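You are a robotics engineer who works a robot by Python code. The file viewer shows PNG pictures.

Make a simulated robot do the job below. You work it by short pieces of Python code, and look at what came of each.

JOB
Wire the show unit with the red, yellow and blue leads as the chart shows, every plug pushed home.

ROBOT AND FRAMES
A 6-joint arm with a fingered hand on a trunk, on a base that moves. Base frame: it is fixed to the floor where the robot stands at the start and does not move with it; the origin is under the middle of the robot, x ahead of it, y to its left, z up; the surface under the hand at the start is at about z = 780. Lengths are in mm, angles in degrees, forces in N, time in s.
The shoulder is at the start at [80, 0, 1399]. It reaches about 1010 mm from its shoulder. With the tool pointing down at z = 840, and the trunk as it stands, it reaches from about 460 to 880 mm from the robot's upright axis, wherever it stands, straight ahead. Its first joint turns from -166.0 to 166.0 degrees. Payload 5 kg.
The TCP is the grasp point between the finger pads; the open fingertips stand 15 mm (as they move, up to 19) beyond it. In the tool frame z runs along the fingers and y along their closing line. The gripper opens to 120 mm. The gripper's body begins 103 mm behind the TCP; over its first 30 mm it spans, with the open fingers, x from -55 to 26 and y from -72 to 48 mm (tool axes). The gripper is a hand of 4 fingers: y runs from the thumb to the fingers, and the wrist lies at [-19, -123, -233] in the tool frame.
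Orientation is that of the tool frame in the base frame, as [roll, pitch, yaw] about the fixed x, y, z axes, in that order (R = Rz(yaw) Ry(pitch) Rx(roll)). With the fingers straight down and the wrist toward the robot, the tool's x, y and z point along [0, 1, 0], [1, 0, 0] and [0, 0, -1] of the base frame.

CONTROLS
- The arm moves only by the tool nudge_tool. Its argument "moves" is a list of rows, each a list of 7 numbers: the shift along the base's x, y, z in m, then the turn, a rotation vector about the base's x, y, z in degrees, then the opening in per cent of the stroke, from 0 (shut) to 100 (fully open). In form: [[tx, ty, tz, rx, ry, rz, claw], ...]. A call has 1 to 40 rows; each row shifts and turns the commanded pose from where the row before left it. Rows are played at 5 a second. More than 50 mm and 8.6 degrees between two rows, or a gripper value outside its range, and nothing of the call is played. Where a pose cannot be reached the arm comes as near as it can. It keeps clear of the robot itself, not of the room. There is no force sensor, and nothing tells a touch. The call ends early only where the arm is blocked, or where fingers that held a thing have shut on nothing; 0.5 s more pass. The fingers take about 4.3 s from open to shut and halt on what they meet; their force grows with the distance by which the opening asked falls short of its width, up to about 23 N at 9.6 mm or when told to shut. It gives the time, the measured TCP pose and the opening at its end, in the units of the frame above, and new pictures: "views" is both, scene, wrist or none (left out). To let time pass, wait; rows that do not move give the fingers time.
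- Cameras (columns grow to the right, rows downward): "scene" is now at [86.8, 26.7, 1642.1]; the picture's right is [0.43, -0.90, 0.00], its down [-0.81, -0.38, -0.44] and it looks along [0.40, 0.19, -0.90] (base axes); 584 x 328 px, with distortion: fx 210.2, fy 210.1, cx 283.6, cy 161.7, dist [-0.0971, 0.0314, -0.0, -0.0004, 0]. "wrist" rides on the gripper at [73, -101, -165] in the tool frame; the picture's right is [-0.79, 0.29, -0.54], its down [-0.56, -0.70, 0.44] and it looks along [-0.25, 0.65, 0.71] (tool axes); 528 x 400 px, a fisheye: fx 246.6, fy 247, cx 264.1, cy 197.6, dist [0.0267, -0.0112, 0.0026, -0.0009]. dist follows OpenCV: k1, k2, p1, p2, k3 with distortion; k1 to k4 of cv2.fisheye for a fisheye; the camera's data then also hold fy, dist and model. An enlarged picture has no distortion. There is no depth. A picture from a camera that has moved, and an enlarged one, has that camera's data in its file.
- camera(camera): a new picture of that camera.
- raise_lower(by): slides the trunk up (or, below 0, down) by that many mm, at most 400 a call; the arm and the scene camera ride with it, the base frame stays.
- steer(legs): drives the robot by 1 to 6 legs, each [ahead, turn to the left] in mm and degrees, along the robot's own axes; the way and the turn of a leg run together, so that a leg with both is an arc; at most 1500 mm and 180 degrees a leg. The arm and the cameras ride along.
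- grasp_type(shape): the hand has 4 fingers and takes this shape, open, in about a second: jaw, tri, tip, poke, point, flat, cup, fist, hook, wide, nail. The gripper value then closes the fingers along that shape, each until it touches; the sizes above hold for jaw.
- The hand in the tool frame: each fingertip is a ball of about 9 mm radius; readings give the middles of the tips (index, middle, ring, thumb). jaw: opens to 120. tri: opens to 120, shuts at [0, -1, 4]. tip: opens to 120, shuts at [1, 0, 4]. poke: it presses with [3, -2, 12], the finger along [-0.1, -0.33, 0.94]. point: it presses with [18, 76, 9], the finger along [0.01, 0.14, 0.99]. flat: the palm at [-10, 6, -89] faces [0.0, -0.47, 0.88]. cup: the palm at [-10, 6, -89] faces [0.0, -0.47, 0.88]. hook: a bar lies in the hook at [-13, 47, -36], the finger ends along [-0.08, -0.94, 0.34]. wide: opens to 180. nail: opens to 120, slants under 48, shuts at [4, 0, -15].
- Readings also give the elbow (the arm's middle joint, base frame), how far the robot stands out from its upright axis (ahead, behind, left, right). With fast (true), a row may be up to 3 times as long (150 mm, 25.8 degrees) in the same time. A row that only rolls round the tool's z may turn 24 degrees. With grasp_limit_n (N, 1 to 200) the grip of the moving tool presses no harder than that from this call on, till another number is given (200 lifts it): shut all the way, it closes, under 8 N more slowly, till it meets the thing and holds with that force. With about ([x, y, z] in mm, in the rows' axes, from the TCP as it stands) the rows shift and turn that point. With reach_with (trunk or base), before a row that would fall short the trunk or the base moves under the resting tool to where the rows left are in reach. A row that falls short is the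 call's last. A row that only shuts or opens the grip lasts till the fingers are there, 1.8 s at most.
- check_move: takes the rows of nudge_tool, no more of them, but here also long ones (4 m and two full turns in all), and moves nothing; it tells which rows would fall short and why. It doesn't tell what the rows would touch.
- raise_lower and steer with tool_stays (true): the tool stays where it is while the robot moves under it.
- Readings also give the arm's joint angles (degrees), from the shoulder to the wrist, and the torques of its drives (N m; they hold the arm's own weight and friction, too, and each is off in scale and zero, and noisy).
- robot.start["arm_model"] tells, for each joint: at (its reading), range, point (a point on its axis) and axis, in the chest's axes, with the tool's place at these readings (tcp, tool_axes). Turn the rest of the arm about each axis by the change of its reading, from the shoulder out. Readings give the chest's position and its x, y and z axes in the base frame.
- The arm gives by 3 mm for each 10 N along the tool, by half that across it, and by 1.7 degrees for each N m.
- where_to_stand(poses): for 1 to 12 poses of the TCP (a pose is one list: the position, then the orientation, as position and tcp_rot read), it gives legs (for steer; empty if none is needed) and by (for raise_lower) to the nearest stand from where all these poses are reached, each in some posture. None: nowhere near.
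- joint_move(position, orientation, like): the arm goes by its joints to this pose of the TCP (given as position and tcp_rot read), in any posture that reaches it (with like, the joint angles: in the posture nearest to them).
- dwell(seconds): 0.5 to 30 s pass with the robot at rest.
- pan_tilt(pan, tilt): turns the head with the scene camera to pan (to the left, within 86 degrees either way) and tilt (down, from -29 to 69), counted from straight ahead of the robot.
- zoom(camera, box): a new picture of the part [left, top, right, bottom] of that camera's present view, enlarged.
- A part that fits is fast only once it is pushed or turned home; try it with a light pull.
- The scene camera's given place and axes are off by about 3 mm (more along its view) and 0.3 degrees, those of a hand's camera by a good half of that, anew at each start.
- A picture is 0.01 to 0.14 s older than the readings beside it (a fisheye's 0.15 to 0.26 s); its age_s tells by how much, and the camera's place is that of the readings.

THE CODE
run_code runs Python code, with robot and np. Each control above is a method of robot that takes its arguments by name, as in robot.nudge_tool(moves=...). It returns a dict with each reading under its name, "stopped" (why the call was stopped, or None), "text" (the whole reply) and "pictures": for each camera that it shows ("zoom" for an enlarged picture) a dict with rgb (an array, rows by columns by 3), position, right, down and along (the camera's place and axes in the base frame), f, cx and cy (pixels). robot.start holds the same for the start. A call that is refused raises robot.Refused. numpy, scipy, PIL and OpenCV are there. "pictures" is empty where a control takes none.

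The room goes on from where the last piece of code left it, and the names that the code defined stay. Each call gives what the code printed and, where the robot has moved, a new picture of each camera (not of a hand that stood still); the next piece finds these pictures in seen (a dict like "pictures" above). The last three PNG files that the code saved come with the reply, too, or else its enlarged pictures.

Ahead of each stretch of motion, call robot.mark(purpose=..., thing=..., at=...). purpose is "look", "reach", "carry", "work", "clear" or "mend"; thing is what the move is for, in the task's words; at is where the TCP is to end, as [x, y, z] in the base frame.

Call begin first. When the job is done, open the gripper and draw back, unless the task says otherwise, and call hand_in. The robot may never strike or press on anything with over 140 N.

Request:
begin()

```text
The code runs in /workdir/runs/start0.
clock: 0.0
position: [503.6, 113.0, 1002.0]
tcp_rot: [179.9, 0.1, 89.9]
opening: 119.5
shape: jaw
fingertips: [[8.0, 67.1, 3.8], [-13.9, 68.9, 5.3], [-35.8, 69.6, 0.4], [-0.9, -69.4, 1.6]]
joint angles: [-17.2, 4.5, 0.0, 136.5, -10.6, -105.0, 11.1]
joint torques: [-0.39, 11.79, -0.09, 8.45, -0.19, 1.36, 0.08]
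elbow: [144.9, 22.4, 995.1]
trunk travel left (down, up): [-678.0, 162.0]
robot x, y, heading: [-1.2, -2.4, 0.2]
stands out: [596.0, 296.0, 338.0, 338.0]
chest position: [0.9, -0.5, 1398.9]
chest axes: [[1.0, 0.0, -0.0002], [0.0, 1.0, 0.0], [0.0002, 0.0, 1.0]]
head pan, tilt: [25.3, 63.6]
at 0 s; pictures: scene, wrist
```

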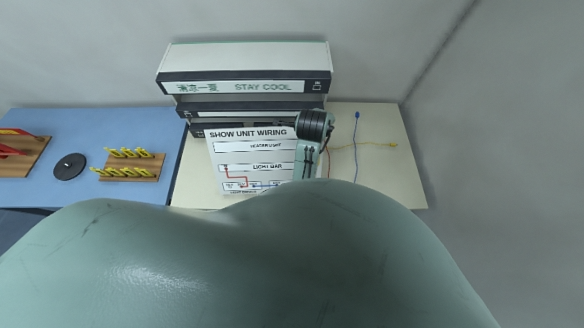

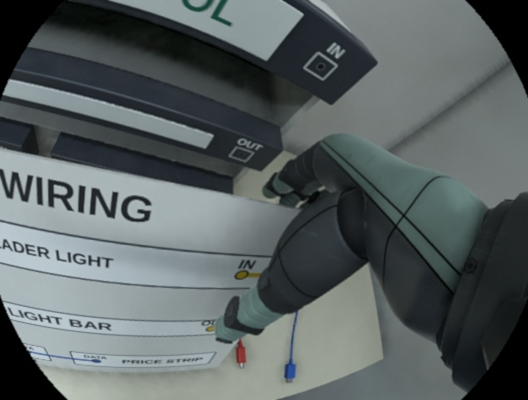

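```python
print(robot.start.keys())
for k,v in robot.start.items():
    if k not in('pictures',): print(k, v)
for k,p in robot.start['pictures'].items():
    print(k,{a:(b if a!='rgb' else b.shape) for a,b in p.items()})
z=robot.zoom(camera='scene', box=[190,105,340,205])
print({a:(b if a!='rgb' else b.shape) for a,b in z['pictures']['zoom'].items()})
z2=robot.zoom(camera='scene', box=[300,95,440,215])
z3=robot.zoom(camera='scene', box=[145,30,345,150])
```

```text
dict_keys(['stopped', 'text', 'clock', 'position', 'tcp_rot', 'opening', 'shape', 'fingertips', 'joint angles', 'joint torques', 'elbow', 'trunk travel left (down, up)', 'robot x, y, heading', 'stands out', 'chest position', 'chest axes', 'head pan, tilt', 'pictures', 'arm_model'])
stopped None
text clock: 0.0
position: [503.6, 113.0, 1002.0]
tcp_rot: [179.9, 0.1, 89.9]
opening: 119.5
shape: jaw
fingertips: [[8.0, 67.1, 3.8], [-13.9, 68.9, 5.3], [-35.8, 69.6, 0.4], [-0.9, -69.4, 1.6]]
joint angles: [-17.2, 4.5, 0.0, 136.5, -10.6, -105.0, 11.1]
joint torques: [-0.39, 11.79, -0.09, 8.45, -0.19, 1.36, 0.08]
elbow: [144.9, 22.4, 995.1]
trunk travel left (down, up): [-678.0, 162.0]
robot x, y, heading: [-1.2, -2.4, 0.2]
stands out: [596.0, 296.0, 338.0, 338.0]
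chest position: [0.9, -0.5, 1398.9]
chest axes: [[1.0, 0.0, -0.0002], [0.0, 1.0, 0.0], [0.0002, 0.0, 1.0]]
head pan, tilt: [25.3, 63.6]
clock 0.0
position [503.6, 113.0, 1002.0]
tcp_rot [179.9, 0.1, 89.9]
opening 119.5
shape jaw
fingertips [[8.0, 67.1, 3.8], [-13.9, 68.9, 5.3], [-35.8, 69.6, 0.4], [-0.9, -69.4, 1.6]]
joint angles [-17.2, 4.5, 0.0, 136.5, -10.6, -105.0, 11.1]
joint torques [-0.39, 11.79, -0.09, 8.45, -0.19, 1.36, 0.08]
elbow [144.9, 22.4, 995.1]
trunk travel left (down, up) [-678.0, 162.0]
robot x, y, heading [-1.2, -2.4, 0.2]
stands out [596.0, 296.0, 338.0, 338.0]
chest position [0.9, -0.5, 1398.9]
chest axes [[1.0, 0.0, -0.0002], [0.0, 1.0, 0.0], [0.0002, 0.0, 1.0]]
head pan, tilt [25.3, 63.6]
arm_model {'at': [-17.17, 4.51, 0.0, 136.47, -10.59, -104.96, 11.11], 'range': [[-164.0, 164.0], [-66.0, 124.0], [0.0, 0.0], [2.0, 147.0], [-164.0, 164.0], [-115.0, 115.0], [-172.0, 172.0]], 'point': [[79.7, -0.1, 105.1], [79.7, -0.1, 0.1], [88.9, 2.8, -121.7], [147.3, 20.8, -402.7], [241.4, 49.9, -342.6], [380.4, 92.8, -163.0], [422.6, 92.8, -218.9]], 'axis': [[0.0002, 0.0, -1.0], [0.2951, -0.9555, 0.0], [0.0, 0.0, 0.0], [0.2951, -0.9555, 0.0], [0.6015, 0.1858, 0.777], [0.1537, -0.9813, 0.1157], [0.6022, 0.0002, -0.7983]], 'slides': [False, False, False, False, False, False, False], 'tcp': [503.5, 112.3, -395.9], 'tool_axes': [[0.0, 1.0, 0.0003], [1.0, 0.0, 0.0005], [0.0005, 0.0003, -1.0]]}
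scene {'position': array([  86.8,   26.7, 1642.1]), 'right': array([ 0.427 , -0.9043,  0.    ]), 'down': array([-0.81  , -0.3825, -0.4446]), 'along': array([ 0.402 ,  0.1899, -0.8958]), 'f': 210.2, 'cx': 283.6, 'cy': 161.7, 'fy': 210.1, 'dist': array([-0.0971,  0.0314, -0.    , -0.0004,  0.    ]), 'model': 'radial', 'age_s': 0.023, 'rgb': (328, 584, 3)}
wrist {'position': array([ 404. ,  185.8, 1168.6]), 'right': array([ 0.2873, -0.7897,  0.542 ]), 'down': array([-0.7006, -0.5591, -0.4433]), 'along': array([ 0.6532, -0.2525, -0.7139]), 'f': 246.6, 'cx': 264.1, 'cy': 197.6, 'fy': 247.0, 'dist': array([ 0.0267, -0.0112,  0.0026, -0.0009]), 'model': 'fisheye', 'age_s': 0.165, 'rgb': (400, 528, 3)}
{'position': array([  86.8,   26.7, 1642.1]), 'right': array([ 0.427 , -0.9043,  0.    ]), 'down': array([-0.81  , -0.3825, -0.4446]), 'along': array([ 0.402 ,  0.1899, -0.8958]), 'f': 671.6, 'cx': 353.8, 'cy': 185.7, 'age_s': 0.023, 'rgb': (327, 584, 3)}
at 0 s; pictures: 002_zoom.png, 003_zoom.png, 004_zoom.png
```

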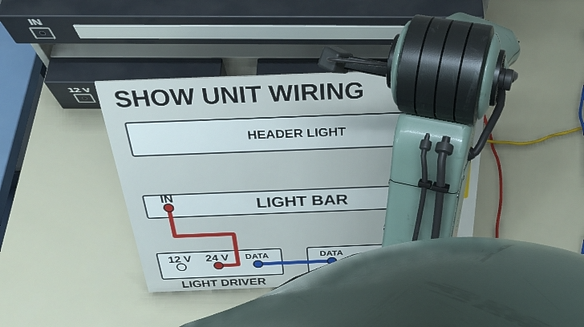

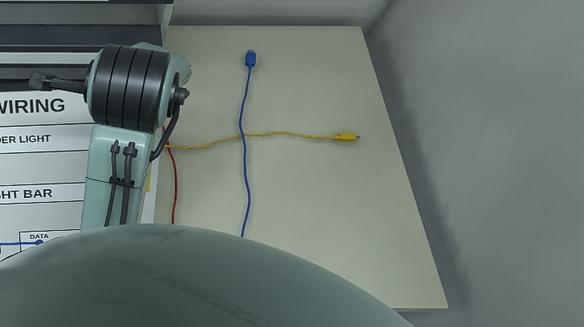

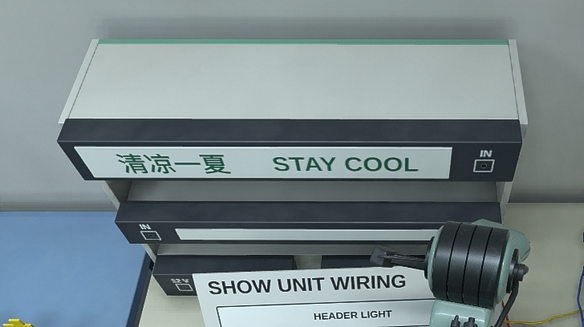

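```python
import cv2
from PIL import Image
from scipy.spatial.transform import Rotation as Rot
def ray(p,u,v):
    f=p['f'];fy=p.get('fy',f)
    K=np.array([[f,0,p['cx']],[0,fy,p['cy']],[0,0,1.]])
    pt=np.array([[[u,v]]],float)
    m=p.get('model')
    if m=='fisheye':
        x,y=cv2.fisheye.undistortPoints(pt,K,np.array(p['dist'],float))[0,0]
    elif m=='radial':
        x,y=cv2.undistortPointsIter(pt,K,np.array(p['dist'],float),None,None,(3,100,1e-9))[0,0]
    else:
        x=(u-p['cx'])/f;y=(v-p['cy'])/fy
    d=np.array(p['right'])*x+np.array(p['down'])*y+np.array(p['along'])
    return np.array(p['position'],float),d/np.linalg.norm(d)
def onz(p,u,v,z):
    o,d=ray(p,u,v);return o+d*(z-o[2])/d[2]
def proj(p,X):
    X=np.atleast_2d(np.array(X,float))-p['position']
    c=np.stack([X@p['right'],X@p['down'],X@p['along']],1)
    f=p['f'];fy=p.get('fy',f)
    K=np.array([[f,0,p['cx']],[0,fy,p['cy']],[0,0,1.]])
    m=p.get('model')
    if m=='fisheye':
        r=np.hypot(c[:,0],c[:,1]);th=np.arctan2(r,c[:,2]);k=p['dist']
        td=th*(1+k[0]*th**2+k[1]*th**4+k[2]*th**6+k[3]*th**8)
        return np.stack([f*td*c[:,0]/r+p['cx'],fy*td*c[:,1]/r+p['cy']],1)
    if m=='radial':
        return cv2.projectPoints(c,np.zeros(3),np.zeros(3),K,np.array(p['dist'],float))[0][:,0]
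    return np.stack([f*c[:,0]/c[:,2]+p['cx'],fy*c[:,1]/c[:,2]+p['cy']],1)
def tri(rays):
    A=np.zeros((3,3));b=np.zeros(3)
    for o,d in rays:
        M=np.eye(3)-np.outer(d,d);A+=M;b+=M@o
    X=np.linalg.solve(A,b)
    return X,[float(np.linalg.norm((np.eye(3)-np.outer(d,d))@(X-o))) for o,d in rays]
np.set_printoptions(precision=1,suppress=True,linewidth=160)
S0=robot.start['pictures']['scene'];W0=robot.start['pictures']['wrist']
Z1,Z2,Z3=[a['pictures']['zoom'] for a in (z,z2,z3)]
W1=robot.zoom(camera='wrist', box=[0,140,340,400])['pictures']['zoom']
W2=robot.zoom(camera='wrist', box=[180,20,400,190])['pictures']['zoom']
W3=robot.zoom(camera='wrist', box=[190,280,350,400])['pictures']['zoom']
```

```text
at 0 s; pictures: 005_zoom.png, 006_zoom.png, 007_zoom.png
```

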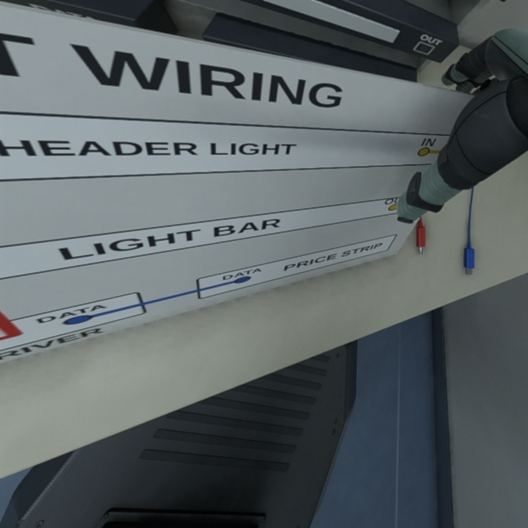

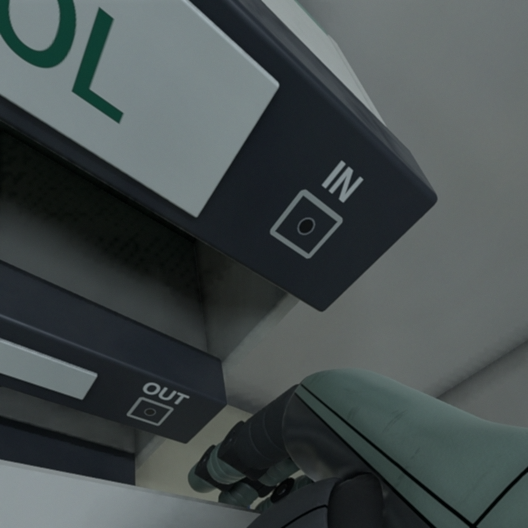

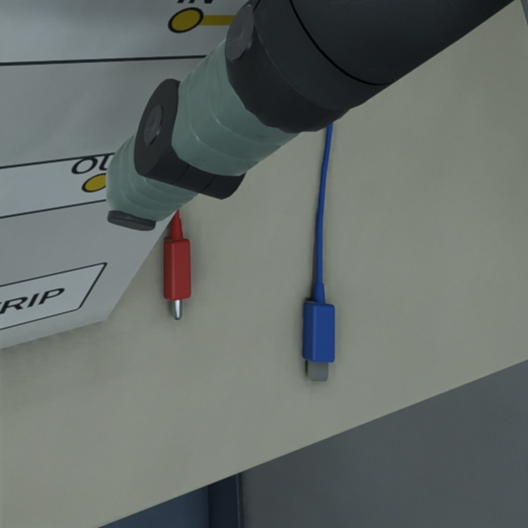

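```python
print('header IN',tri([ray(Z3,484,166),ray(W2,306,226)]))
print('header BR',tri([ray(Z3,512,181),ray(W2,322,311)]))
print('header TR',tri([ray(Z3,523,142),ray(W2,438,199)]))
print('chart DATA price',tri([ray(Z1,332,261),ray(W1,241,280)]))
print('chart DATA drv',tri([ray(Z1,258,264),ray(W1,79,320)]))
print('chart G',tri([ray(Z1,361,95),ray(W1,341,103)]))
for n,p,uv in [('chart BL',Z1,(148,291)),('chart BR',W3,(106,320)),('blue far',Z2,(250,59)),('yel',Z2,(348,137)),('blue near',W3,(319,333)),('red near',W3,(177,268)),('table FR',Z2,(447,308)),('table BR',Z2,(361,27)),('table B',Z2,(170,26)),('table front',W3,(527,360)),('table front',W3,(100,527)),('table FL',S0,(171,206)),('table L',S0,(186,135))]:
    print(n,onz(p,*uv,780))
Z4=robot.zoom(camera='scene', box=[165,95,255,145])['pictures']['zoom']
Z5=robot.zoom(camera='scene', box=[310,130,370,185])['pictures']['zoom']
W4=robot.zoom(camera='wrist', box=[0,60,280,260])['pictures']['zoom']
```

```text
header IN (array([ 643.2,  159.6, 1103.2]), [0.19313128786856462, 0.1931312878685853])
header BR (array([ 664.2,  120. , 1072.7]), [0.4137678712718533, 0.4137678712718066])
header TR (array([ 663.7,  119.2, 1143. ]), [0.2709169678330519, 0.27091696783309094])
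chart DATA price (array([344.2, 181.9, 821. ]), [2.1524098587306284, 2.152409858730591])
chart DATA drv (array([300.3, 265. , 821.8]), [0.830295034436517, 0.8302950344364467])
chart G (array([ 467.2,  197.9, 1025.6]), [0.25790649878316735, 0.25790649878294963])
chart BL [215.5 390.1 780. ]
chart BR [408.8  13.1 780. ]
blue far [886.6 -22.1 780. ]
yel [ 787.6 -237.6  780. ]
blue near [ 442.4 -128.   780. ]
red near [442.4 -18.6 780. ]
table FR [ 536.2 -447.   780. ]
table BR [1065.5 -206.   780. ]
table B [899.4 152.1 780. ]
table front [ 480.6 -324.2  780. ]
table front [338.8 -19.4 780. ]
table FL [ 78.3 553.1 780. ]
table L [400.2 714.3 780. ]
at 0 s; pictures: 008_zoom.png, 009_zoom.png, 010_zoom.png
```

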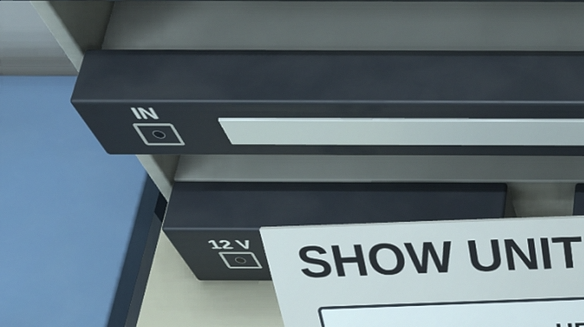

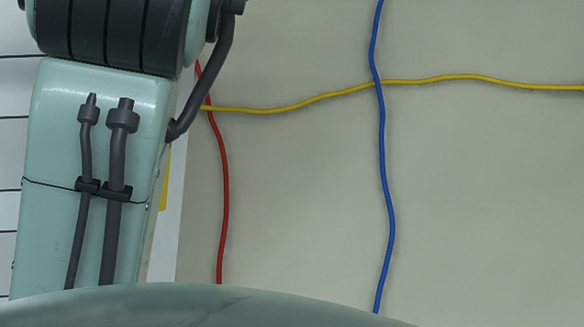

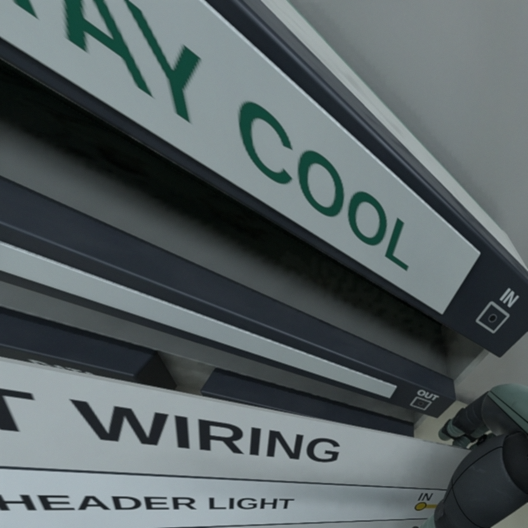

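```python
TH=np.radians(27.9)
def setframe(deg):
    global TH,EA,EB,EZ,RU
    TH=np.radians(deg);EA=np.array([np.cos(TH),np.sin(TH),0]);EB=np.array([-np.sin(TH),np.cos(TH),0]);EZ=np.array([0,0,1.]);RU=np.stack([EA,EB,EZ],1)
setframe(27.9)
def U(X): return np.array(X,float)@RU
def B(X): return np.array(X,float)@RU.T
def onplane(p,u,v,P,n):
    o,d=ray(p,u,v);return o+d*((np.array(P)-o)@n)/(d@n)
def ona(p,u,v,a): return U(onplane(p,u,v,EA*a,EA))
for n,p,uv in [('hdr BL',Z3,(82,180)),('hdr TL',Z3,(57,141)),('hdr BR',Z3,(512,181)),('hdr TR',Z3,(523,142)),('bar IN',Z4,(159,134)),('bar OUT',W2,(150,412)),('12V',Z4,(240,260)),('bar TL',Z4,(71,100)),('bar BL',Z4,(107,154)),('bar TR',W2,(227,403)),('bar BR',W2,(186,444)),('drv TL',Z4,(162,228)),('drv BL',Z4,(197,279))]:
    print(n,ona(p,*uv,643.1))
P1=np.array([322.2,223.4,821.4]);P2=np.array([467.2,197.9,1025.6])
nn=np.cross(EB,P2-P1);nn/=np.linalg.norm(nn)
for n,p,uv in [('TL',Z1,(97,81)),('BL',Z1,(148,291)),('BR',W3,(106,320)),('top',W2,(0,461)),('top',W2,(290,513)),('R',Z5,(176,280)),('R',Z5,(187,150))]:
    print(n,U(onplane(p,*uv,P1,nn)))
print(U(robot.start['position']))
Z6=robot.zoom(camera='scene', box=[175,140,265,215])['pictures']['zoom']
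Z7=robot.zoom(camera='scene', box=[270,95,345,145])['pictures']['zoom']
W5=robot.zoom(camera='wrist', box=[200,120,330,230])['pictures']['zoom']
```

```text
hdr BL [ 643.1  385.4 1102.4]
hdr TL [ 643.1  381.9 1167.6]
hdr BR [ 643.1 -204.4 1073.2]
hdr TR [ 643.1 -205.7 1142.1]
bar IN [643.1 341.8 984.1]
bar OUT [ 643.1 -159.6  949.9]
12V [643.1 341.5 841.1]
bar TL [ 643.1  381.1 1018.5]
bar BL [643.1 382.5 966.4]
bar TR [ 643.1 -205.   981.9]
bar BR [ 643.1 -205.8  925.5]
drv TL [643.1 380.9 884. ]
drv BL [643.1 381.7 818.5]
TL [ 519.6  237.4 1050.4]
BL [370.3 241.5 788.1]
BR [ 368.3 -177.9  784.5]
top [ 518.4  -46.  1048.2]
top [ 519.1 -164.2 1049.5]
R [ 404.8 -183.7  848.7]
R [ 457.7 -182.6  941.5]
[ 497.9 -135.8 1002. ]
at 0 s; pictures: 011_zoom.png, 012_zoom.png, 013_zoom.png
```

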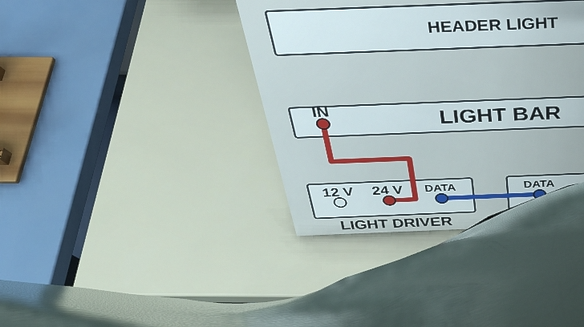

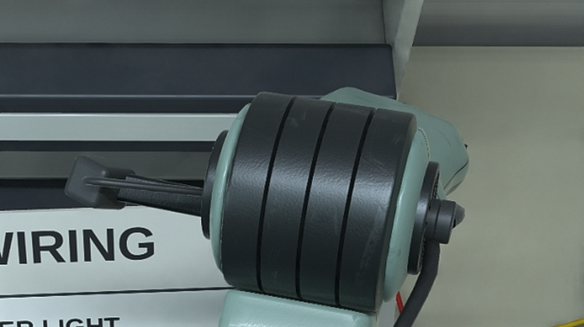

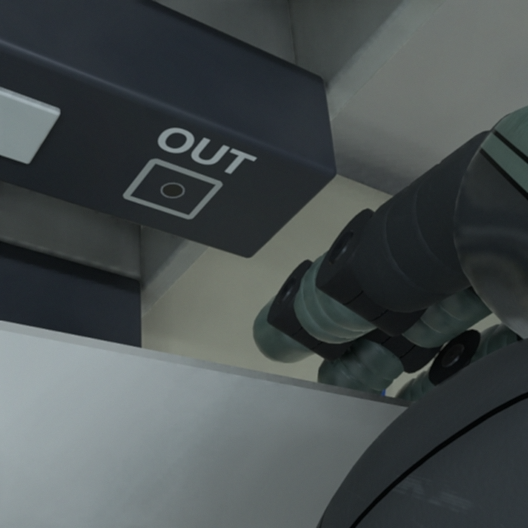

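```python
HIN=np.array([643.2,159.6,1103.2])
for deg in (24,24.6,25,25.3,26):
    setframe(deg);a=U(HIN)[0]
    print(deg,a,[ona(p,*uv,a)[1:] for p,uv in [(Z3,(82,180)),(Z3,(512,181)),(Z3,(57,141)),(Z3,(523,142)),(Z4,(159,134)),(W2,(150,412)),(Z4,(240,260))]])
```

```text
24 652.5076065906186 [array([ 459.3, 1064.3]), array([-159.4, 1076.3]), array([ 455.3, 1134.3]), array([-160.6, 1144.8]), array([410.3, 941.6]), array([-115.5,  949.8]), array([410. , 789.4])]
24.6 651.2590797838345 [array([ 447.5, 1070.4]), array([-166.4, 1075.8]), array([ 443.6, 1139.6]), array([-167.6, 1144.4]), array([399.4, 948.4]), array([-122.3,  949.9]), array([399.1, 797.7])]
25 650.3870431957888 [array([ 439.7, 1074.4]), array([-171. , 1075.5]), array([ 435.9, 1143.1]), array([-172.2, 1144.1]), array([392.2, 952.9]), array([-126.9,  949.9]), array([391.9, 803.1])]
25.3 649.7122109384086 [array([ 433.9, 1077.4]), array([-174.5, 1075.3]), array([ 430.2, 1145.7]), array([-175.7, 1143.9]), array([386.8, 956.2]), array([-130.3,  949.9]), array([386.6, 807.2])]
26 648.068365607161 [array([ 420.6, 1084.3]), array([-182.6, 1074.7]), array([ 416.9, 1151.8]), array([-183.8, 1143.4]), array([374.5, 963.9]), array([-138.2,  949.9]), array([374.2, 816.5])]
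at 0 s; pictures: none, as the robot has not moved
```

```python
setframe(24.8)
AM=robot.start['arm_model']
Q0=np.array(AM['at']);PT=np.array(AM['point']);AX=np.array(AM['axis']);LIM=np.array(AM['range'])
TCP0=np.array(AM['tcp']);RT0=np.array(AM['tool_axes']).T
RT0=Rot.from_matrix(RT0).as_matrix()
JI=[0,1,3,4,5,6]
def rv(ax,deg):
    ax=np.array(ax,float);ax=ax/np.linalg.norm(ax);t=np.radians(deg)
    K=np.array([[0,-ax[2],ax[1]],[ax[2],0,-ax[0]],[-ax[1],ax[0],0]])
    return np.eye(3)+np.sin(t)*K+(1-np.cos(t))*K@K
def fk(q,chest):
    R=chest[1].copy();t=chest[0].copy();pts=[];axs=[]
    for i in JI:
        pts.append(R@PT[i]+t);axs.append(R@AX[i]/np.linalg.norm(AX[i]))
        Ri=rv(AX[i],q[i]-Q0[i]);t=t+R@(PT[i]-Ri@PT[i]);R=R@Ri
    return R@TCP0+t,R@RT0,np.array(pts),np.array(axs)
def ik(p,R,q,chest,it=60):
    q=np.array(q,float).copy()
    for _ in range(it):
        pp,RR,pts,axs=fk(q,chest)
        e=np.r_[p-pp,200*Rot.from_matrix(R@RR.T).as_rotvec()]
        if np.linalg.norm(e)<0.05: break
        J=np.concatenate([np.cross(axs,pp-pts),200*axs],1).T
        dq=np.degrees(np.linalg.solve(J.T@J+25*np.eye(6),J.T@e))
        m=np.abs(dq).max()
        if m>20:dq*=20/m
        q[JI]+=dq;q=np.clip(q,LIM[:,0],LIM[:,1])
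    return q,float(np.linalg.norm(e))
ST={}
def upd(r):
    ST['r']=r;ST['p']=np.array(r['position'],float);ST['R']=Rot.from_euler('xyz',r['tcp_rot'],degrees=True).as_matrix()
    ST['q']=np.array(r['joint angles'],float)
    ST['chest']=(np.array(r['chest position'],float),Rot.from_matrix(np.array(r['chest axes']).T).as_matrix())
    return r
def rep():
    r=ST['r']
    print('t',r['clock'],'stop',r['stopped'],'| U',U(ST['p']),'open',r['opening'],'q',ST['q'],'\n tips',r['fingertips'],'\n torq',r['joint torques'],'chest',U(ST['chest'][0]),r['robot x, y, heading'])
upd(robot.start)
def ori(yaw,tilt,roll=0):
    # plug tip direction at 'yaw' in the unit frame (0 = into the unit); fingers lean by 'tilt' toward it
    t=np.radians(tilt)
    x=np.array([np.cos(t),0,np.sin(t)]);zz=np.array([np.sin(t),0,-np.cos(t)]);y=np.cross(zz,x)
    return RU@rv([0,0,1],yaw)@rv([1,0,0],roll)@np.stack([x,y,zz],1)
def mkpath(wps,p=None,R=None,step=30,astep=6,g0=None):
    p=ST['p'].copy() if p is None else p.copy();R=ST['R'].copy() if R is None else R.copy()
    g=ST.get('g',100) if g0 is None else g0
    out=[]
    for w in wps:
        p1,R1,g1=w[:3];s=w[3] if len(w)>3 else step
        R1=R if R1 is None else R1;g1=g if g1 is None else g1
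        w_=Rot.from_matrix(R1@R.T).as_rotvec()
        n=int(max(1,np.ceil(np.linalg.norm(p1-p)/s),np.ceil(np.degrees(np.linalg.norm(w_))/astep)))
        for k in range(1,n+1):
            out.append((p+(p1-p)*k/n,Rot.from_rotvec(w_*k/n).as_matrix()@R,g+(g1-g)*k/n))
        p,R,g=np.array(p1,float),R1,g1
    return out
def torows(path):
    p,R=ST['p'],ST['R'];rows=[]
    for p1,R1,g in path:
        rows.append([float(v) for v in np.r_[(p1-p)/1000,Rot.from_matrix(R1@R.T).as_rotvec(degrees=True),g]]);p,R=p1,R1
    return rows
def play(rows,**kw):
    for i in range(0,len(rows),40):
        r=upd(robot.nudge_tool(moves=rows[i:i+40],**kw));ST['g']=rows[i:i+40][-1][6]
        if r['stopped']: print(r['text']);break
    rep();return r
# rough body: spheres in the tool frame
HAND=[((73,-101,-165),22),((50,-95,-175),14),((25,-88,-180),14),((-19,-123,-233),58),((-19,-100,-203),42),((-19,-81,-177),42),((-19,-60,-150),42),
      ((0,-35,-120),32),((-32,-35,-120),30),((0,0,-105),30),((-32,0,-105),30),((5,25,-85),24),((-35,25,-85),25),((5,-50,-85),26),((2,-55,-55),18),((0,-42,-25),13),((8,50,-55),16),((6,42,-25),13),((-14,35,-50),16),((-40,35,-50),16)]
def boxd(X,lo,hi):
    d=np.maximum(np.array(lo)-X,X-np.array(hi));return np.linalg.norm(np.maximum(d,0),axis=-1)+np.minimum(d.max(-1),0)
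R279=rv([0,0,1],27.9)
CH0=R279@np.array([366,-183,781.]);CHR=R279@np.stack([[0,1,0],[np.sin(np.radians(29.6)),0,np.cos(np.radians(29.6))],[np.cos(np.radians(29.6)),0,-np.sin(np.radians(29.6))]],1)
OBS={'table':((301,-631,740),(882,470,780)),'hdr':((651,-170,1073),(850,442,1145)),'bar':((651,-170,922),(850,442,982)),'low':((645,-150,780),(850,442,840)),'sideR':((700,-172,780),(860,-160,1220)),'sideL':((700,432,780),(860,444,1220))}
def clear(p,R,q,chest):
    _,_,pts,axs=fk(q,chest)
    C=[p+R@np.array(c) for c,_ in HAND];r=[a for _,a in HAND];nm=[f'h{i}' for i in range(len(HAND))]
    for A,Bb,rr,n in[(pts[1],pts[2],58,'up'),(pts[2],pts[3],52,'el'),(pts[3],pts[4],42,'fore')]:
        for s in np.linspace(0,1,7): C.append(A+(Bb-A)*s);r.append(rr);nm.append(n)
    C=np.array(C);r=np.array(r);res={}
    for k,(lo,hi) in OBS.items():
        d=boxd(U(C),lo,hi)-r;res[k]=(round(float(d.min())),nm[d.argmin()])
    d=boxd((C-CH0)@CHR,(0,0,0),(424,310,4))-r;res['chart']=(round(float(d.min())),nm[d.argmin()])
    return res
def sim(path,q=None,chest=None,every=3,verbose=True):
    q=ST['q'] if q is None else q;chest=ST['chest'] if chest is None else chest
    for i,(p,R,g) in enumerate(path):
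        q1,e=ik(p,R,q,chest);c=clear(p,R,q1,chest);k=sorted(c,key=lambda a:c[a][0])[:2]
        if verbose and(i%every==0 or i==len(path)-1 or e>1): print(i,U(p),q1[JI],'err %.1f dq %.0f'%(e,np.abs(q1-q).max()),[(a,c[a]) for a in k])
        q=q1
    return q
print(fk(ST['q'],ST['chest'])[0],U(ST['p']))
for n,p,uv in [('drv back R',Z4,(505,184)),('strip back L',Z4,(576,184)),('drv back L',Z4,(172,183)),('drv TL',Z4,(162,228))]:
    print(n,U(onz(p,*uv,850)))
print(ona(Z4,162,228,651),ona(Z4,197,279,651),ona(Z4,240,260,651))
path=mkpath([(B([525,-200,1020]),None,100),(B([545,-290,1000]),ori(80,10),100),(B([560,-290,900]),ori(105,45),100)])
sim(path,every=2)
print(robot.check_move(moves=torows(path))['text'])
```

```text
[ 504.   111.9 1002.9] [ 504.6 -108.7 1002. ]
drv back R [687.5 185.3 850. ]
strip back L [687.9 131.9 850. ]
drv back L [686.3 435.5 850. ]
drv TL [645.4 434.3 850. ]
[651.  438.7 842.1] [651.  439.6 772.8] [651.  395.7 800.2]
0 [ 509.7 -131.5 1006.5] [ -13.7    5.9  135.5   -8.6 -104.9    8.8] err 0.0 dq 4 [('chart', (-6, 'h18')), ('hdr', (77, 'h16'))]
2 [ 519.9 -177.2 1015.5] [  -6.5    9.5  132.7   -4.2 -105.2    4.1] err 0.0 dq 3 [('chart', (23, 'h15')), ('hdr', (69, 'h16'))]
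4 [ 530.  -222.5 1015. ] [   2.4   12.7  127.7    5.7 -103.8   -2.1] err 0.0 dq 8 [('chart', (47, 'h15')), ('hdr', (81, 'h16'))]
6 [ 540.  -267.5 1005. ] [  12.    16.7  118.5   19.7 -101.8  -10.7] err 0.0 dq 7 [('chart', (93, 'h15')), ('hdr', (110, 'h16'))]
8 [ 546.9 -290.   987.5] [  17.7   20.4  107.8   30.9 -101.3  -17.1] err 0.0 dq 5 [('chart', (122, 'h15')), ('hdr', (130, 'h16'))]
10 [ 550.6 -290.   962.5] [  20.5   23.3   96.1   40.  -101.6  -21.8] err 0.0 dq 6 [('bar', (125, 'h17')), ('chart', (130, 'h15'))]
12 [ 554.4 -290.   937.5] [  22.2   27.3   81.6   47.2 -102.2  -27.9] err 0.0 dq 8 [('bar', (122, 'h17')), ('chart', (140, 'h15'))]
14 [ 558.1 -290.   912.5] [  23.    33.4   62.8   52.5 -102.5  -36.2] err 0.0 dq 10 [('bar', (119, 'h17')), ('table', (128, 'h19'))]
15 [ 560. -290.  900.] [  23.2   37.9   50.1   54.2 -102.1  -42. ] err 0.0 dq 13 [('table', (111, 'h19')), ('bar', (118, 'h17'))]
every row is in reach
fingertips at the last pose, as now bent (base frame): [[677.0, 21.0, 904.0], [687.0, 11.0, 887.0], [699.0, -4.0, 875.0], [576.0, -72.0, 899.0]]
at 0 s; pictures: scene, wrist
```

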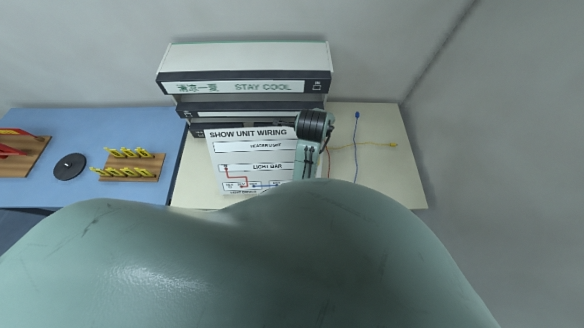

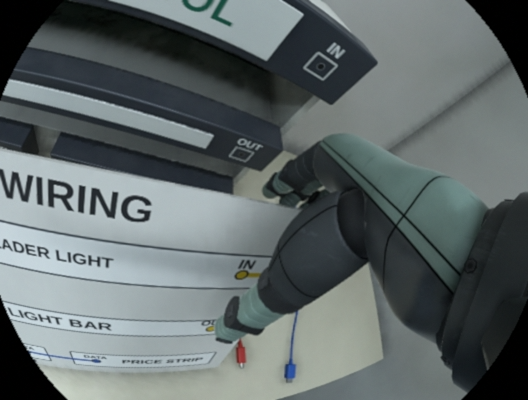

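```python
path=mkpath([(B([522,-135,1010]),None,100),(B([540,-210,1015]),None,100),(B([575,-265,975]),ori(80,12),100),(B([610,-270,885]),ori(100,35),100)])
sim(path,every=2)
rows=torows(path)
c=robot.check_move(moves=rows);print(c['text'])
if 'every row is in reach' in c['text']:
    robot.mark(purpose='reach',thing='yellow lead',at=list(path[-1][0]))
    r=play(rows)
```

```text
0 [ 513.3 -121.8 1006. ] [ -15.4    6.1  135.1   -9.7 -104.9    9.9] err 0.0 dq 2 [('chart', (-5, 'h18')), ('hdr', (74, 'h16'))]
2 [ 528.  -160.  1011.7] [  -9.6    9.4  131.9   -6.1 -104.5    6.2] err 0.0 dq 4 [('chart', (13, 'h15')), ('hdr', (59, 'h16'))]
4 [ 540. -210. 1015.] [  -2.7   12.8  127.6   -1.8 -103.3    1.8] err 0.0 dq 3 [('chart', (28, 'h15')), ('hdr', (66, 'h16'))]
6 [ 557.5 -237.5  995. ] [  5.5  14.9 119.5  12.5 -98.9  -5. ] err 0.0 dq 7 [('chart', (54, 'h13')), ('hdr', (79, 'h16'))]
8 [ 575. -265.  975.] [ 11.9  18.5 108.5  24.9 -95.8 -13.2] err 0.0 dq 6 [('chart', (89, 'h13')), ('bar', (96, 'h17'))]
10 [ 586.7 -266.7  945. ] [ 14.8  21.6  96.3  34.5 -94.4 -19.4] err 0.0 dq 6 [('bar', (91, 'h17')), ('chart', (104, 'h0'))]
12 [ 598.3 -268.3  915. ] [ 16.7  26.3  80.9  42.7 -93.4 -27.2] err 0.0 dq 8 [('bar', (89, 'h17')), ('sideR', (103, 'h17'))]
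14 [ 610. -270.  885.] [ 17.6  33.5  60.2  49.2 -92.3 -37.7] err 0.0 dq 11 [('bar', (90, 'h17')), ('sideR', (97, 'h17'))]
every row is in reach
fingertips at the last pose, as now bent (base frame): [[717.0, 56.0, 887.0], [728.0, 43.0, 874.0], [740.0, 26.0, 865.0], [609.0, -28.0, 884.0]]
t 3.6 stop None | U [ 608.8 -270.4  887.7] open 119.6 q [ 17.8  33.7   0.   60.   49.4 -92.5 -37.7] 
 tips [[8.0, 67.1, 3.8], [-13.9, 68.9, 5.3], [-35.8, 69.6, 0.4], [-0.9, -69.4, 1.6]] 
 torq [-0.7, 24.55, 0.0, 9.5, 1.78, 0.26, -0.01] chest [  -1.7    0.  1399.8] [-1.2, -2.4, 0.2]
at 4 s; pictures: scene, wrist
```

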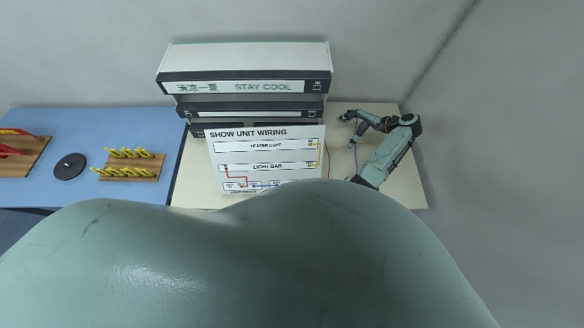

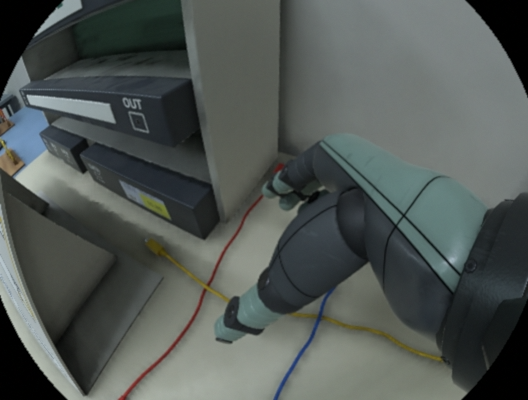

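```python
Wb=seen['wrist'];Sb=seen['scene']
W6=robot.zoom(camera='wrist', box=[0,170,190,400])['pictures']['zoom']
W7=robot.zoom(camera='wrist', box=[15,75,145,205])['pictures']['zoom']
Z8=robot.zoom(camera='scene', box=[195,105,355,200])['pictures']['zoom']
```

```text
at 4 s; pictures: 019_zoom.png, 020_zoom.png, 021_zoom.png
```

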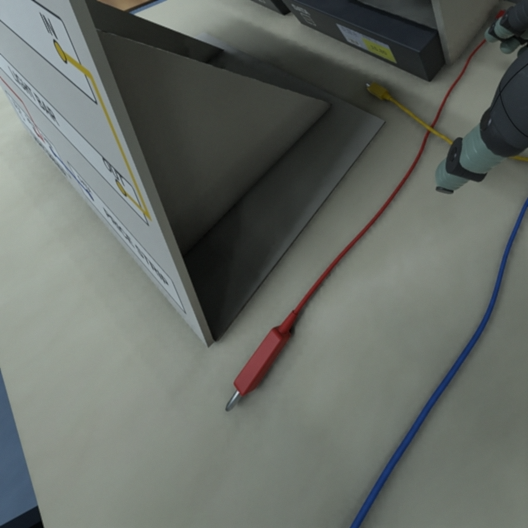

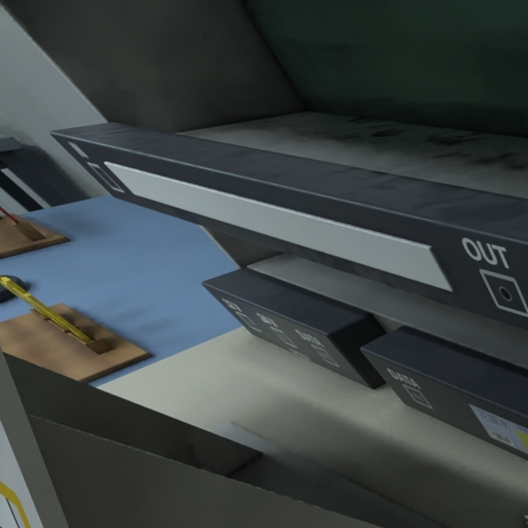

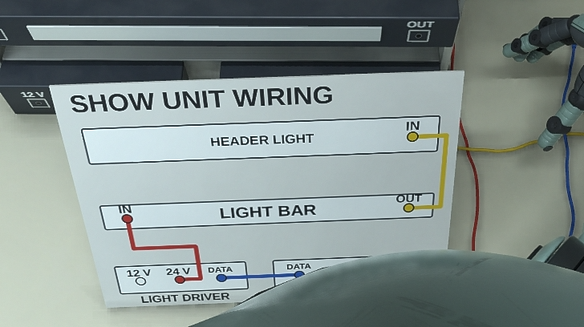

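```python
def T(n,*obs):
    X,e=tri([ray(p,u,v) for p,u,v in obs]);print(n,U(X),np.array(e));return U(X)
T('barOUT',(Z8,418,36),(W7,505,294),(W5,172,190))
T('barIN',(Z4,159,134),(W7,104,178))
T('12V',(Z4,240,260),(W7,247,323))
T('drvTL',(Z4,162,228),(W7,202,283))
T('barTL',(Z4,71,100),(W7,51,132))
T('drv back R',(Z4,505,184),(W7,370,312))
T('strip back L',(Z4,576,184),(W7,403,326))
T('red tip',(W3,177,319),(W6,227,410))
T('chartBR',(W3,106,320),(W6,208,346))
T('chart IN',(Z8,412,136),(W6,60,50),(W1,424,152))
for n,p,uv in [('foot BR',W6,(385,122)),('foot FR',W6,(215,341)),('foot BL',W7,(228,421)),('rib R tip',W6,(331,102)),('rib L tip',W7,(262,453)),('yel',W6,(378,91))]:
    print(n,U(onz(p,*uv,783)))
W8=robot.zoom(camera='wrist', box=[125,215,185,275])['pictures']['zoom']
W9=robot.zoom(camera='wrist', box=[35,120,115,200])['pictures']['zoom']
W10=robot.zoom(camera='wrist', box=[170,120,320,260])['pictures']['zoom']
```

```text
barOUT [ 641.  -120.4  960.9] [3.5 2.4 1.9]
barIN [639.  389.2 959.9] [3.4 3.4]
12V [638.2 388.2 812.9] [3.6 3.6]
drvTL [641.9 433.3 849.6] [3.1 3.1]
barTL [642.2 433.9 989.9] [2.8 2.8]
drv back R [683.  184.3 852.7] [1.9 1.9]
strip back L [682.5 131.2 852.4] [2.9 2.9]
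red tip [ 370.2 -198.9  787.5] [1.7 1.7]
chartBR [ 377.1 -156.6  788.1] [0.9 0.9]
chart IN [ 487.5 -104.   983.9] [2.2 1.2 2. ]
foot BR [ 566.4 -147.4  783. ]
foot FR [ 377.2 -155.7  783. ]
foot BL [545.9 267.2 783. ]
rib R tip [554.4 -59.9 783. ]
rib L tip [538.6 187.3 783. ]
yel [ 596.2 -105.4  783. ]
at 4 s; pictures: 022_zoom.png, 023_zoom.png, 024_zoom.png
```

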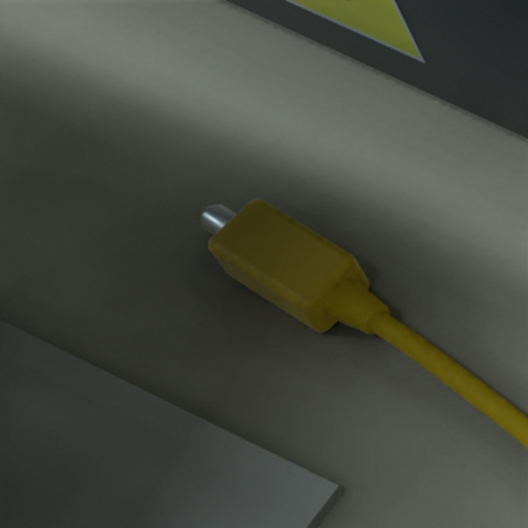

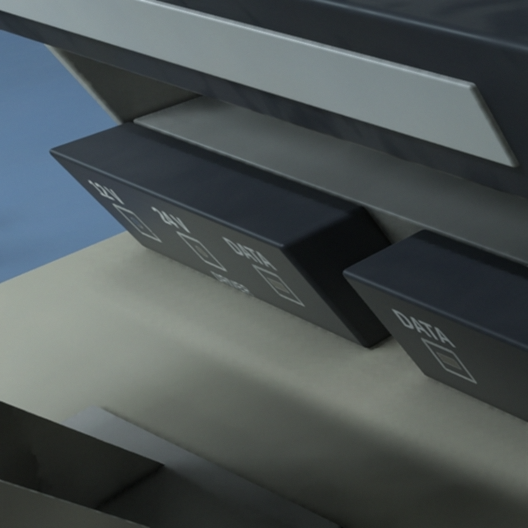

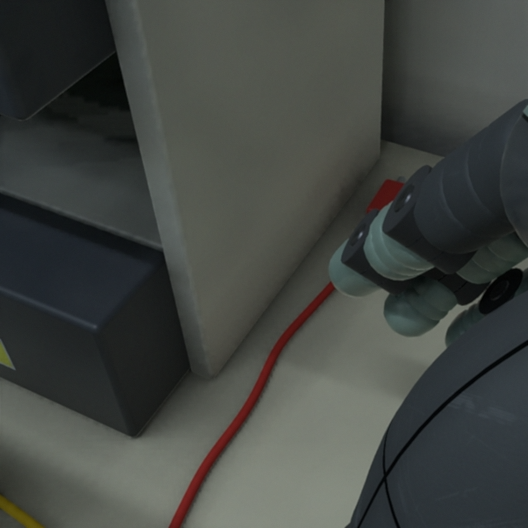

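```python
for n,uv in [('12V',(137,225)),('24V',(201,252)),('DATA d',(279,286)),('DATA p',(448,360)),('drv TR',(284,248)),('drv BR',(368,349)),('strip TL',(343,273))]:
    print(n,ona(W9,*uv,641))
def zz(cam,c,h):
    u,v=c
    if cam=='scene': box=[u-h*584/328,v-h,u+h*584/328,v+h];Wd,Hh=584,328
    else: box=[u-h,v-h,u+h,v+h];Wd,Hh=528,400
    du=max(0,-box[0])-max(0,box[2]-Wd);dv=max(0,-box[1])-max(0,box[3]-Hh)
    box=[int(round(b)) for b in(box[0]+du,box[1]+dv,box[2]+du,box[3]+dv)]
    return robot.zoom(camera=cam,box=box)['pictures']['zoom']
A1=zz('wrist',(215,310),42);A2=zz('wrist',(320,315),25);A3=zz('scene',(375,125),27)
print(A1['position'],Wb['position'])
```

```text
12V [641.  413.7 801.1]
24V [641.  332.7 803.8]
DATA d [641.  247.  805.4]
DATA p [641.   92.8 807.8]
drv TR [641.  187.8 847.4]
drv BR [641.  191.8 778.5]
strip TL [641.  137.2 847.4]
[ 603.5  -76.8 1064.4] [ 603.5  -76.8 1064.4]
at 4 s; pictures: 025_zoom.png, 026_zoom.png, 027_zoom.png
```

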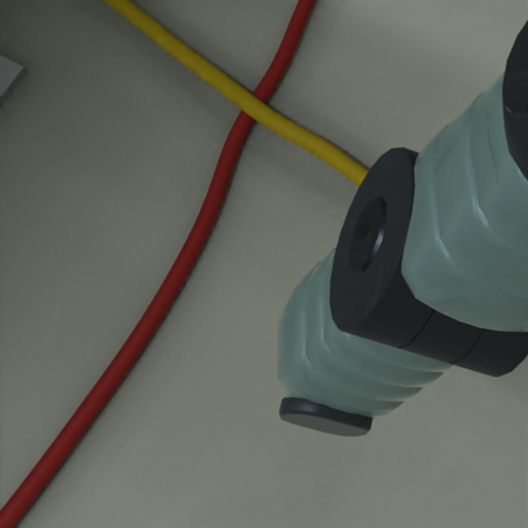

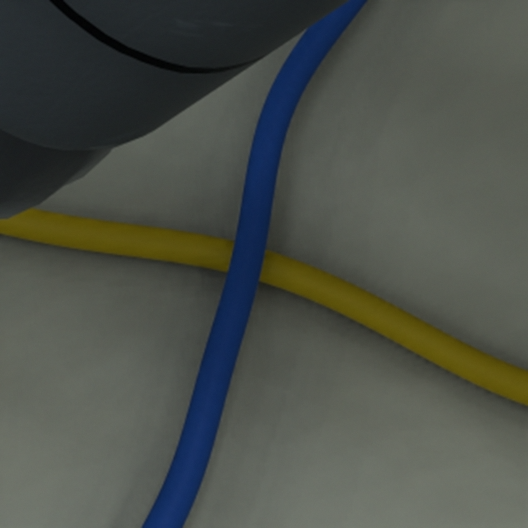

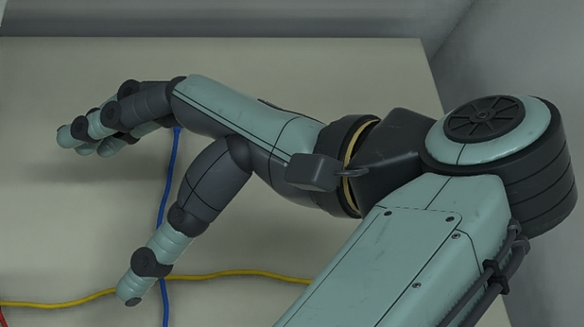

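```python
robot.mark(purpose='reach',thing='red lead',at=list(B([396,-202,793])))
r=upd(robot.grasp_type(shape='tip'));rep()
A4=zz('scene',(365,125),27)
for n,uvs,zc in [('red',[(164,240),(190,240),(164,298),(190,298),(177,319),(172,305),(183,305)],790),('blue',[(303,303),(335,305),(303,359),(335,362),(307,378),(328,380)],788)]:
    print(n,[U(onz(W3,*uv,zc)) for uv in uvs])
```

```text
t 4.5 stop None | U [ 610.1 -270.2  886.4] open 116.1 q [ 17.7  33.7   0.   60.2  49.2 -92.4 -37.6] 
 tips [[0.2, 63.9, 5.1], [-11.9, -4.2, -49.8], [-32.7, -9.3, -63.6], [0.1, -70.3, 1.8]] 
 torq [-0.45, 24.22, -0.05, 9.23, 1.78, 0.16, 0.01] chest [   0.5   -0.  1399.1] [-1.2, -2.4, 0.2]
red [array([ 409.2, -189.2,  790. ]), array([ 407.3, -206.1,  790. ]), array([ 382.7, -189. ,  790. ]), array([ 380.3, -205.2,  790. ]), array([ 372.3, -196.8,  790. ]), array([ 378.9, -193.9,  790. ]), array([ 377.8, -200.7,  790. ])]
blue [array([ 366.1, -285.5,  788. ]), array([ 361.4, -310.8,  788. ]), array([ 340.1, -281.6,  788. ]), array([ 334.4, -305.6,  788. ]), array([ 331.1, -283.2,  788. ]), array([ 327.3, -298.7,  788. ])]
at 4 s; pictures: scene, wrist, 029_zoom.png
```

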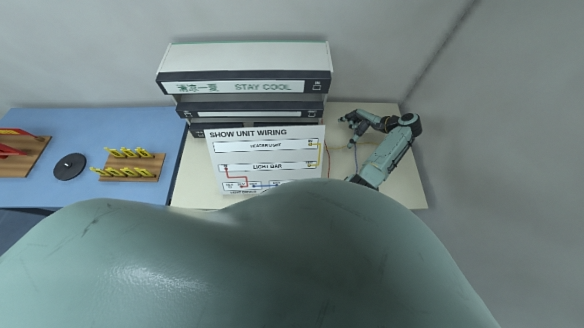

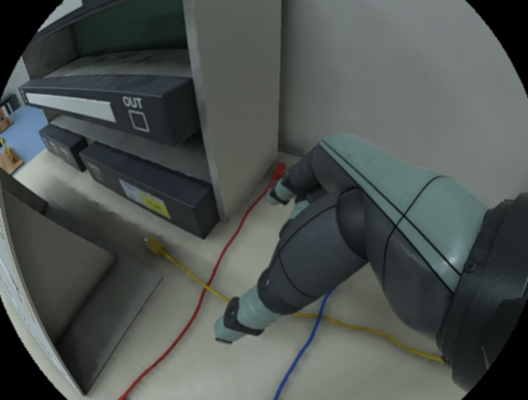

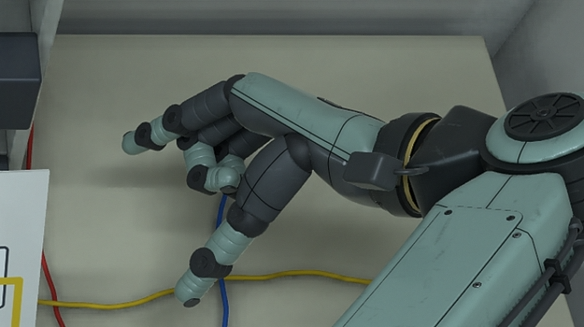

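```python
def intool(p,u,v,x):
    X=onplane(p,u,v,ST['p']+ST['R'][:,0]*x,ST['R'][:,0]);return (X-ST['p'])@ST['R']
for n,uv,x in [('itip',(133,143),0),('iDIP',(150,135),2),('iPIP',(179,120),5),('iMCP',(236,93),8),('mPIP',(192,140),-14),('mDIP',(201,176),-13),('rPIP',(205,150),-36),('ttip',(189,293),0),('tIP',(211,263),0),('tMCP',(247,217),0),('tCMC',(292,152),0),('flange',(425,165),-19),('wrist',(540,140),-19),('cam',(370,172),73)]:
    print(n,intool(A4,*uv,x))
Wc=seen['wrist'];Sc=seen['scene']
print(Wc['position'],Wb['position'],Wc['along']*100,Wb['along']*100,Sc['position'],Sb['position'])
B1=robot.zoom(camera='wrist', box=[35,120,115,200])['pictures']['zoom']
B2=robot.zoom(camera='wrist', box=[95,340,155,400])['pictures']['zoom']
B3=zz('wrist',(278,180),34)
```

```text
itip [-0.  64.9 -0.7]
iDIP [  2.   59.5 -17.6]
iPIP [  5.   51.9 -45.4]
iMCP [  8.   38.1 -94.2]
mPIP [-14.   43.6 -39.4]
mDIP [-13.   12.  -36.4]
rPIP [-36.   44.3 -34.8]
ttip [ -0.  -72.7  -2.6]
tIP [  0.  -61.7 -26.8]
tMCP [ -0.  -46.6 -64.2]
tCMC [   0.   -23.6 -110.7]
flange [ -19.   -75.7 -176.3]
wrist [ -19.  -101.8 -238.6]
cam [  73.  -109.6 -178.8]
[ 604.2  -76.2 1063.3] [ 603.5  -76.8 1064.4] [ 41.9  54.1 -72.9] [ 41.8  54.3 -72.8] [  86.6   26.5 1642.1] [  85.7   26.9 1642.2]
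at 4 s; pictures: 031_zoom.png, 032_zoom.png, 033_zoom.png
```

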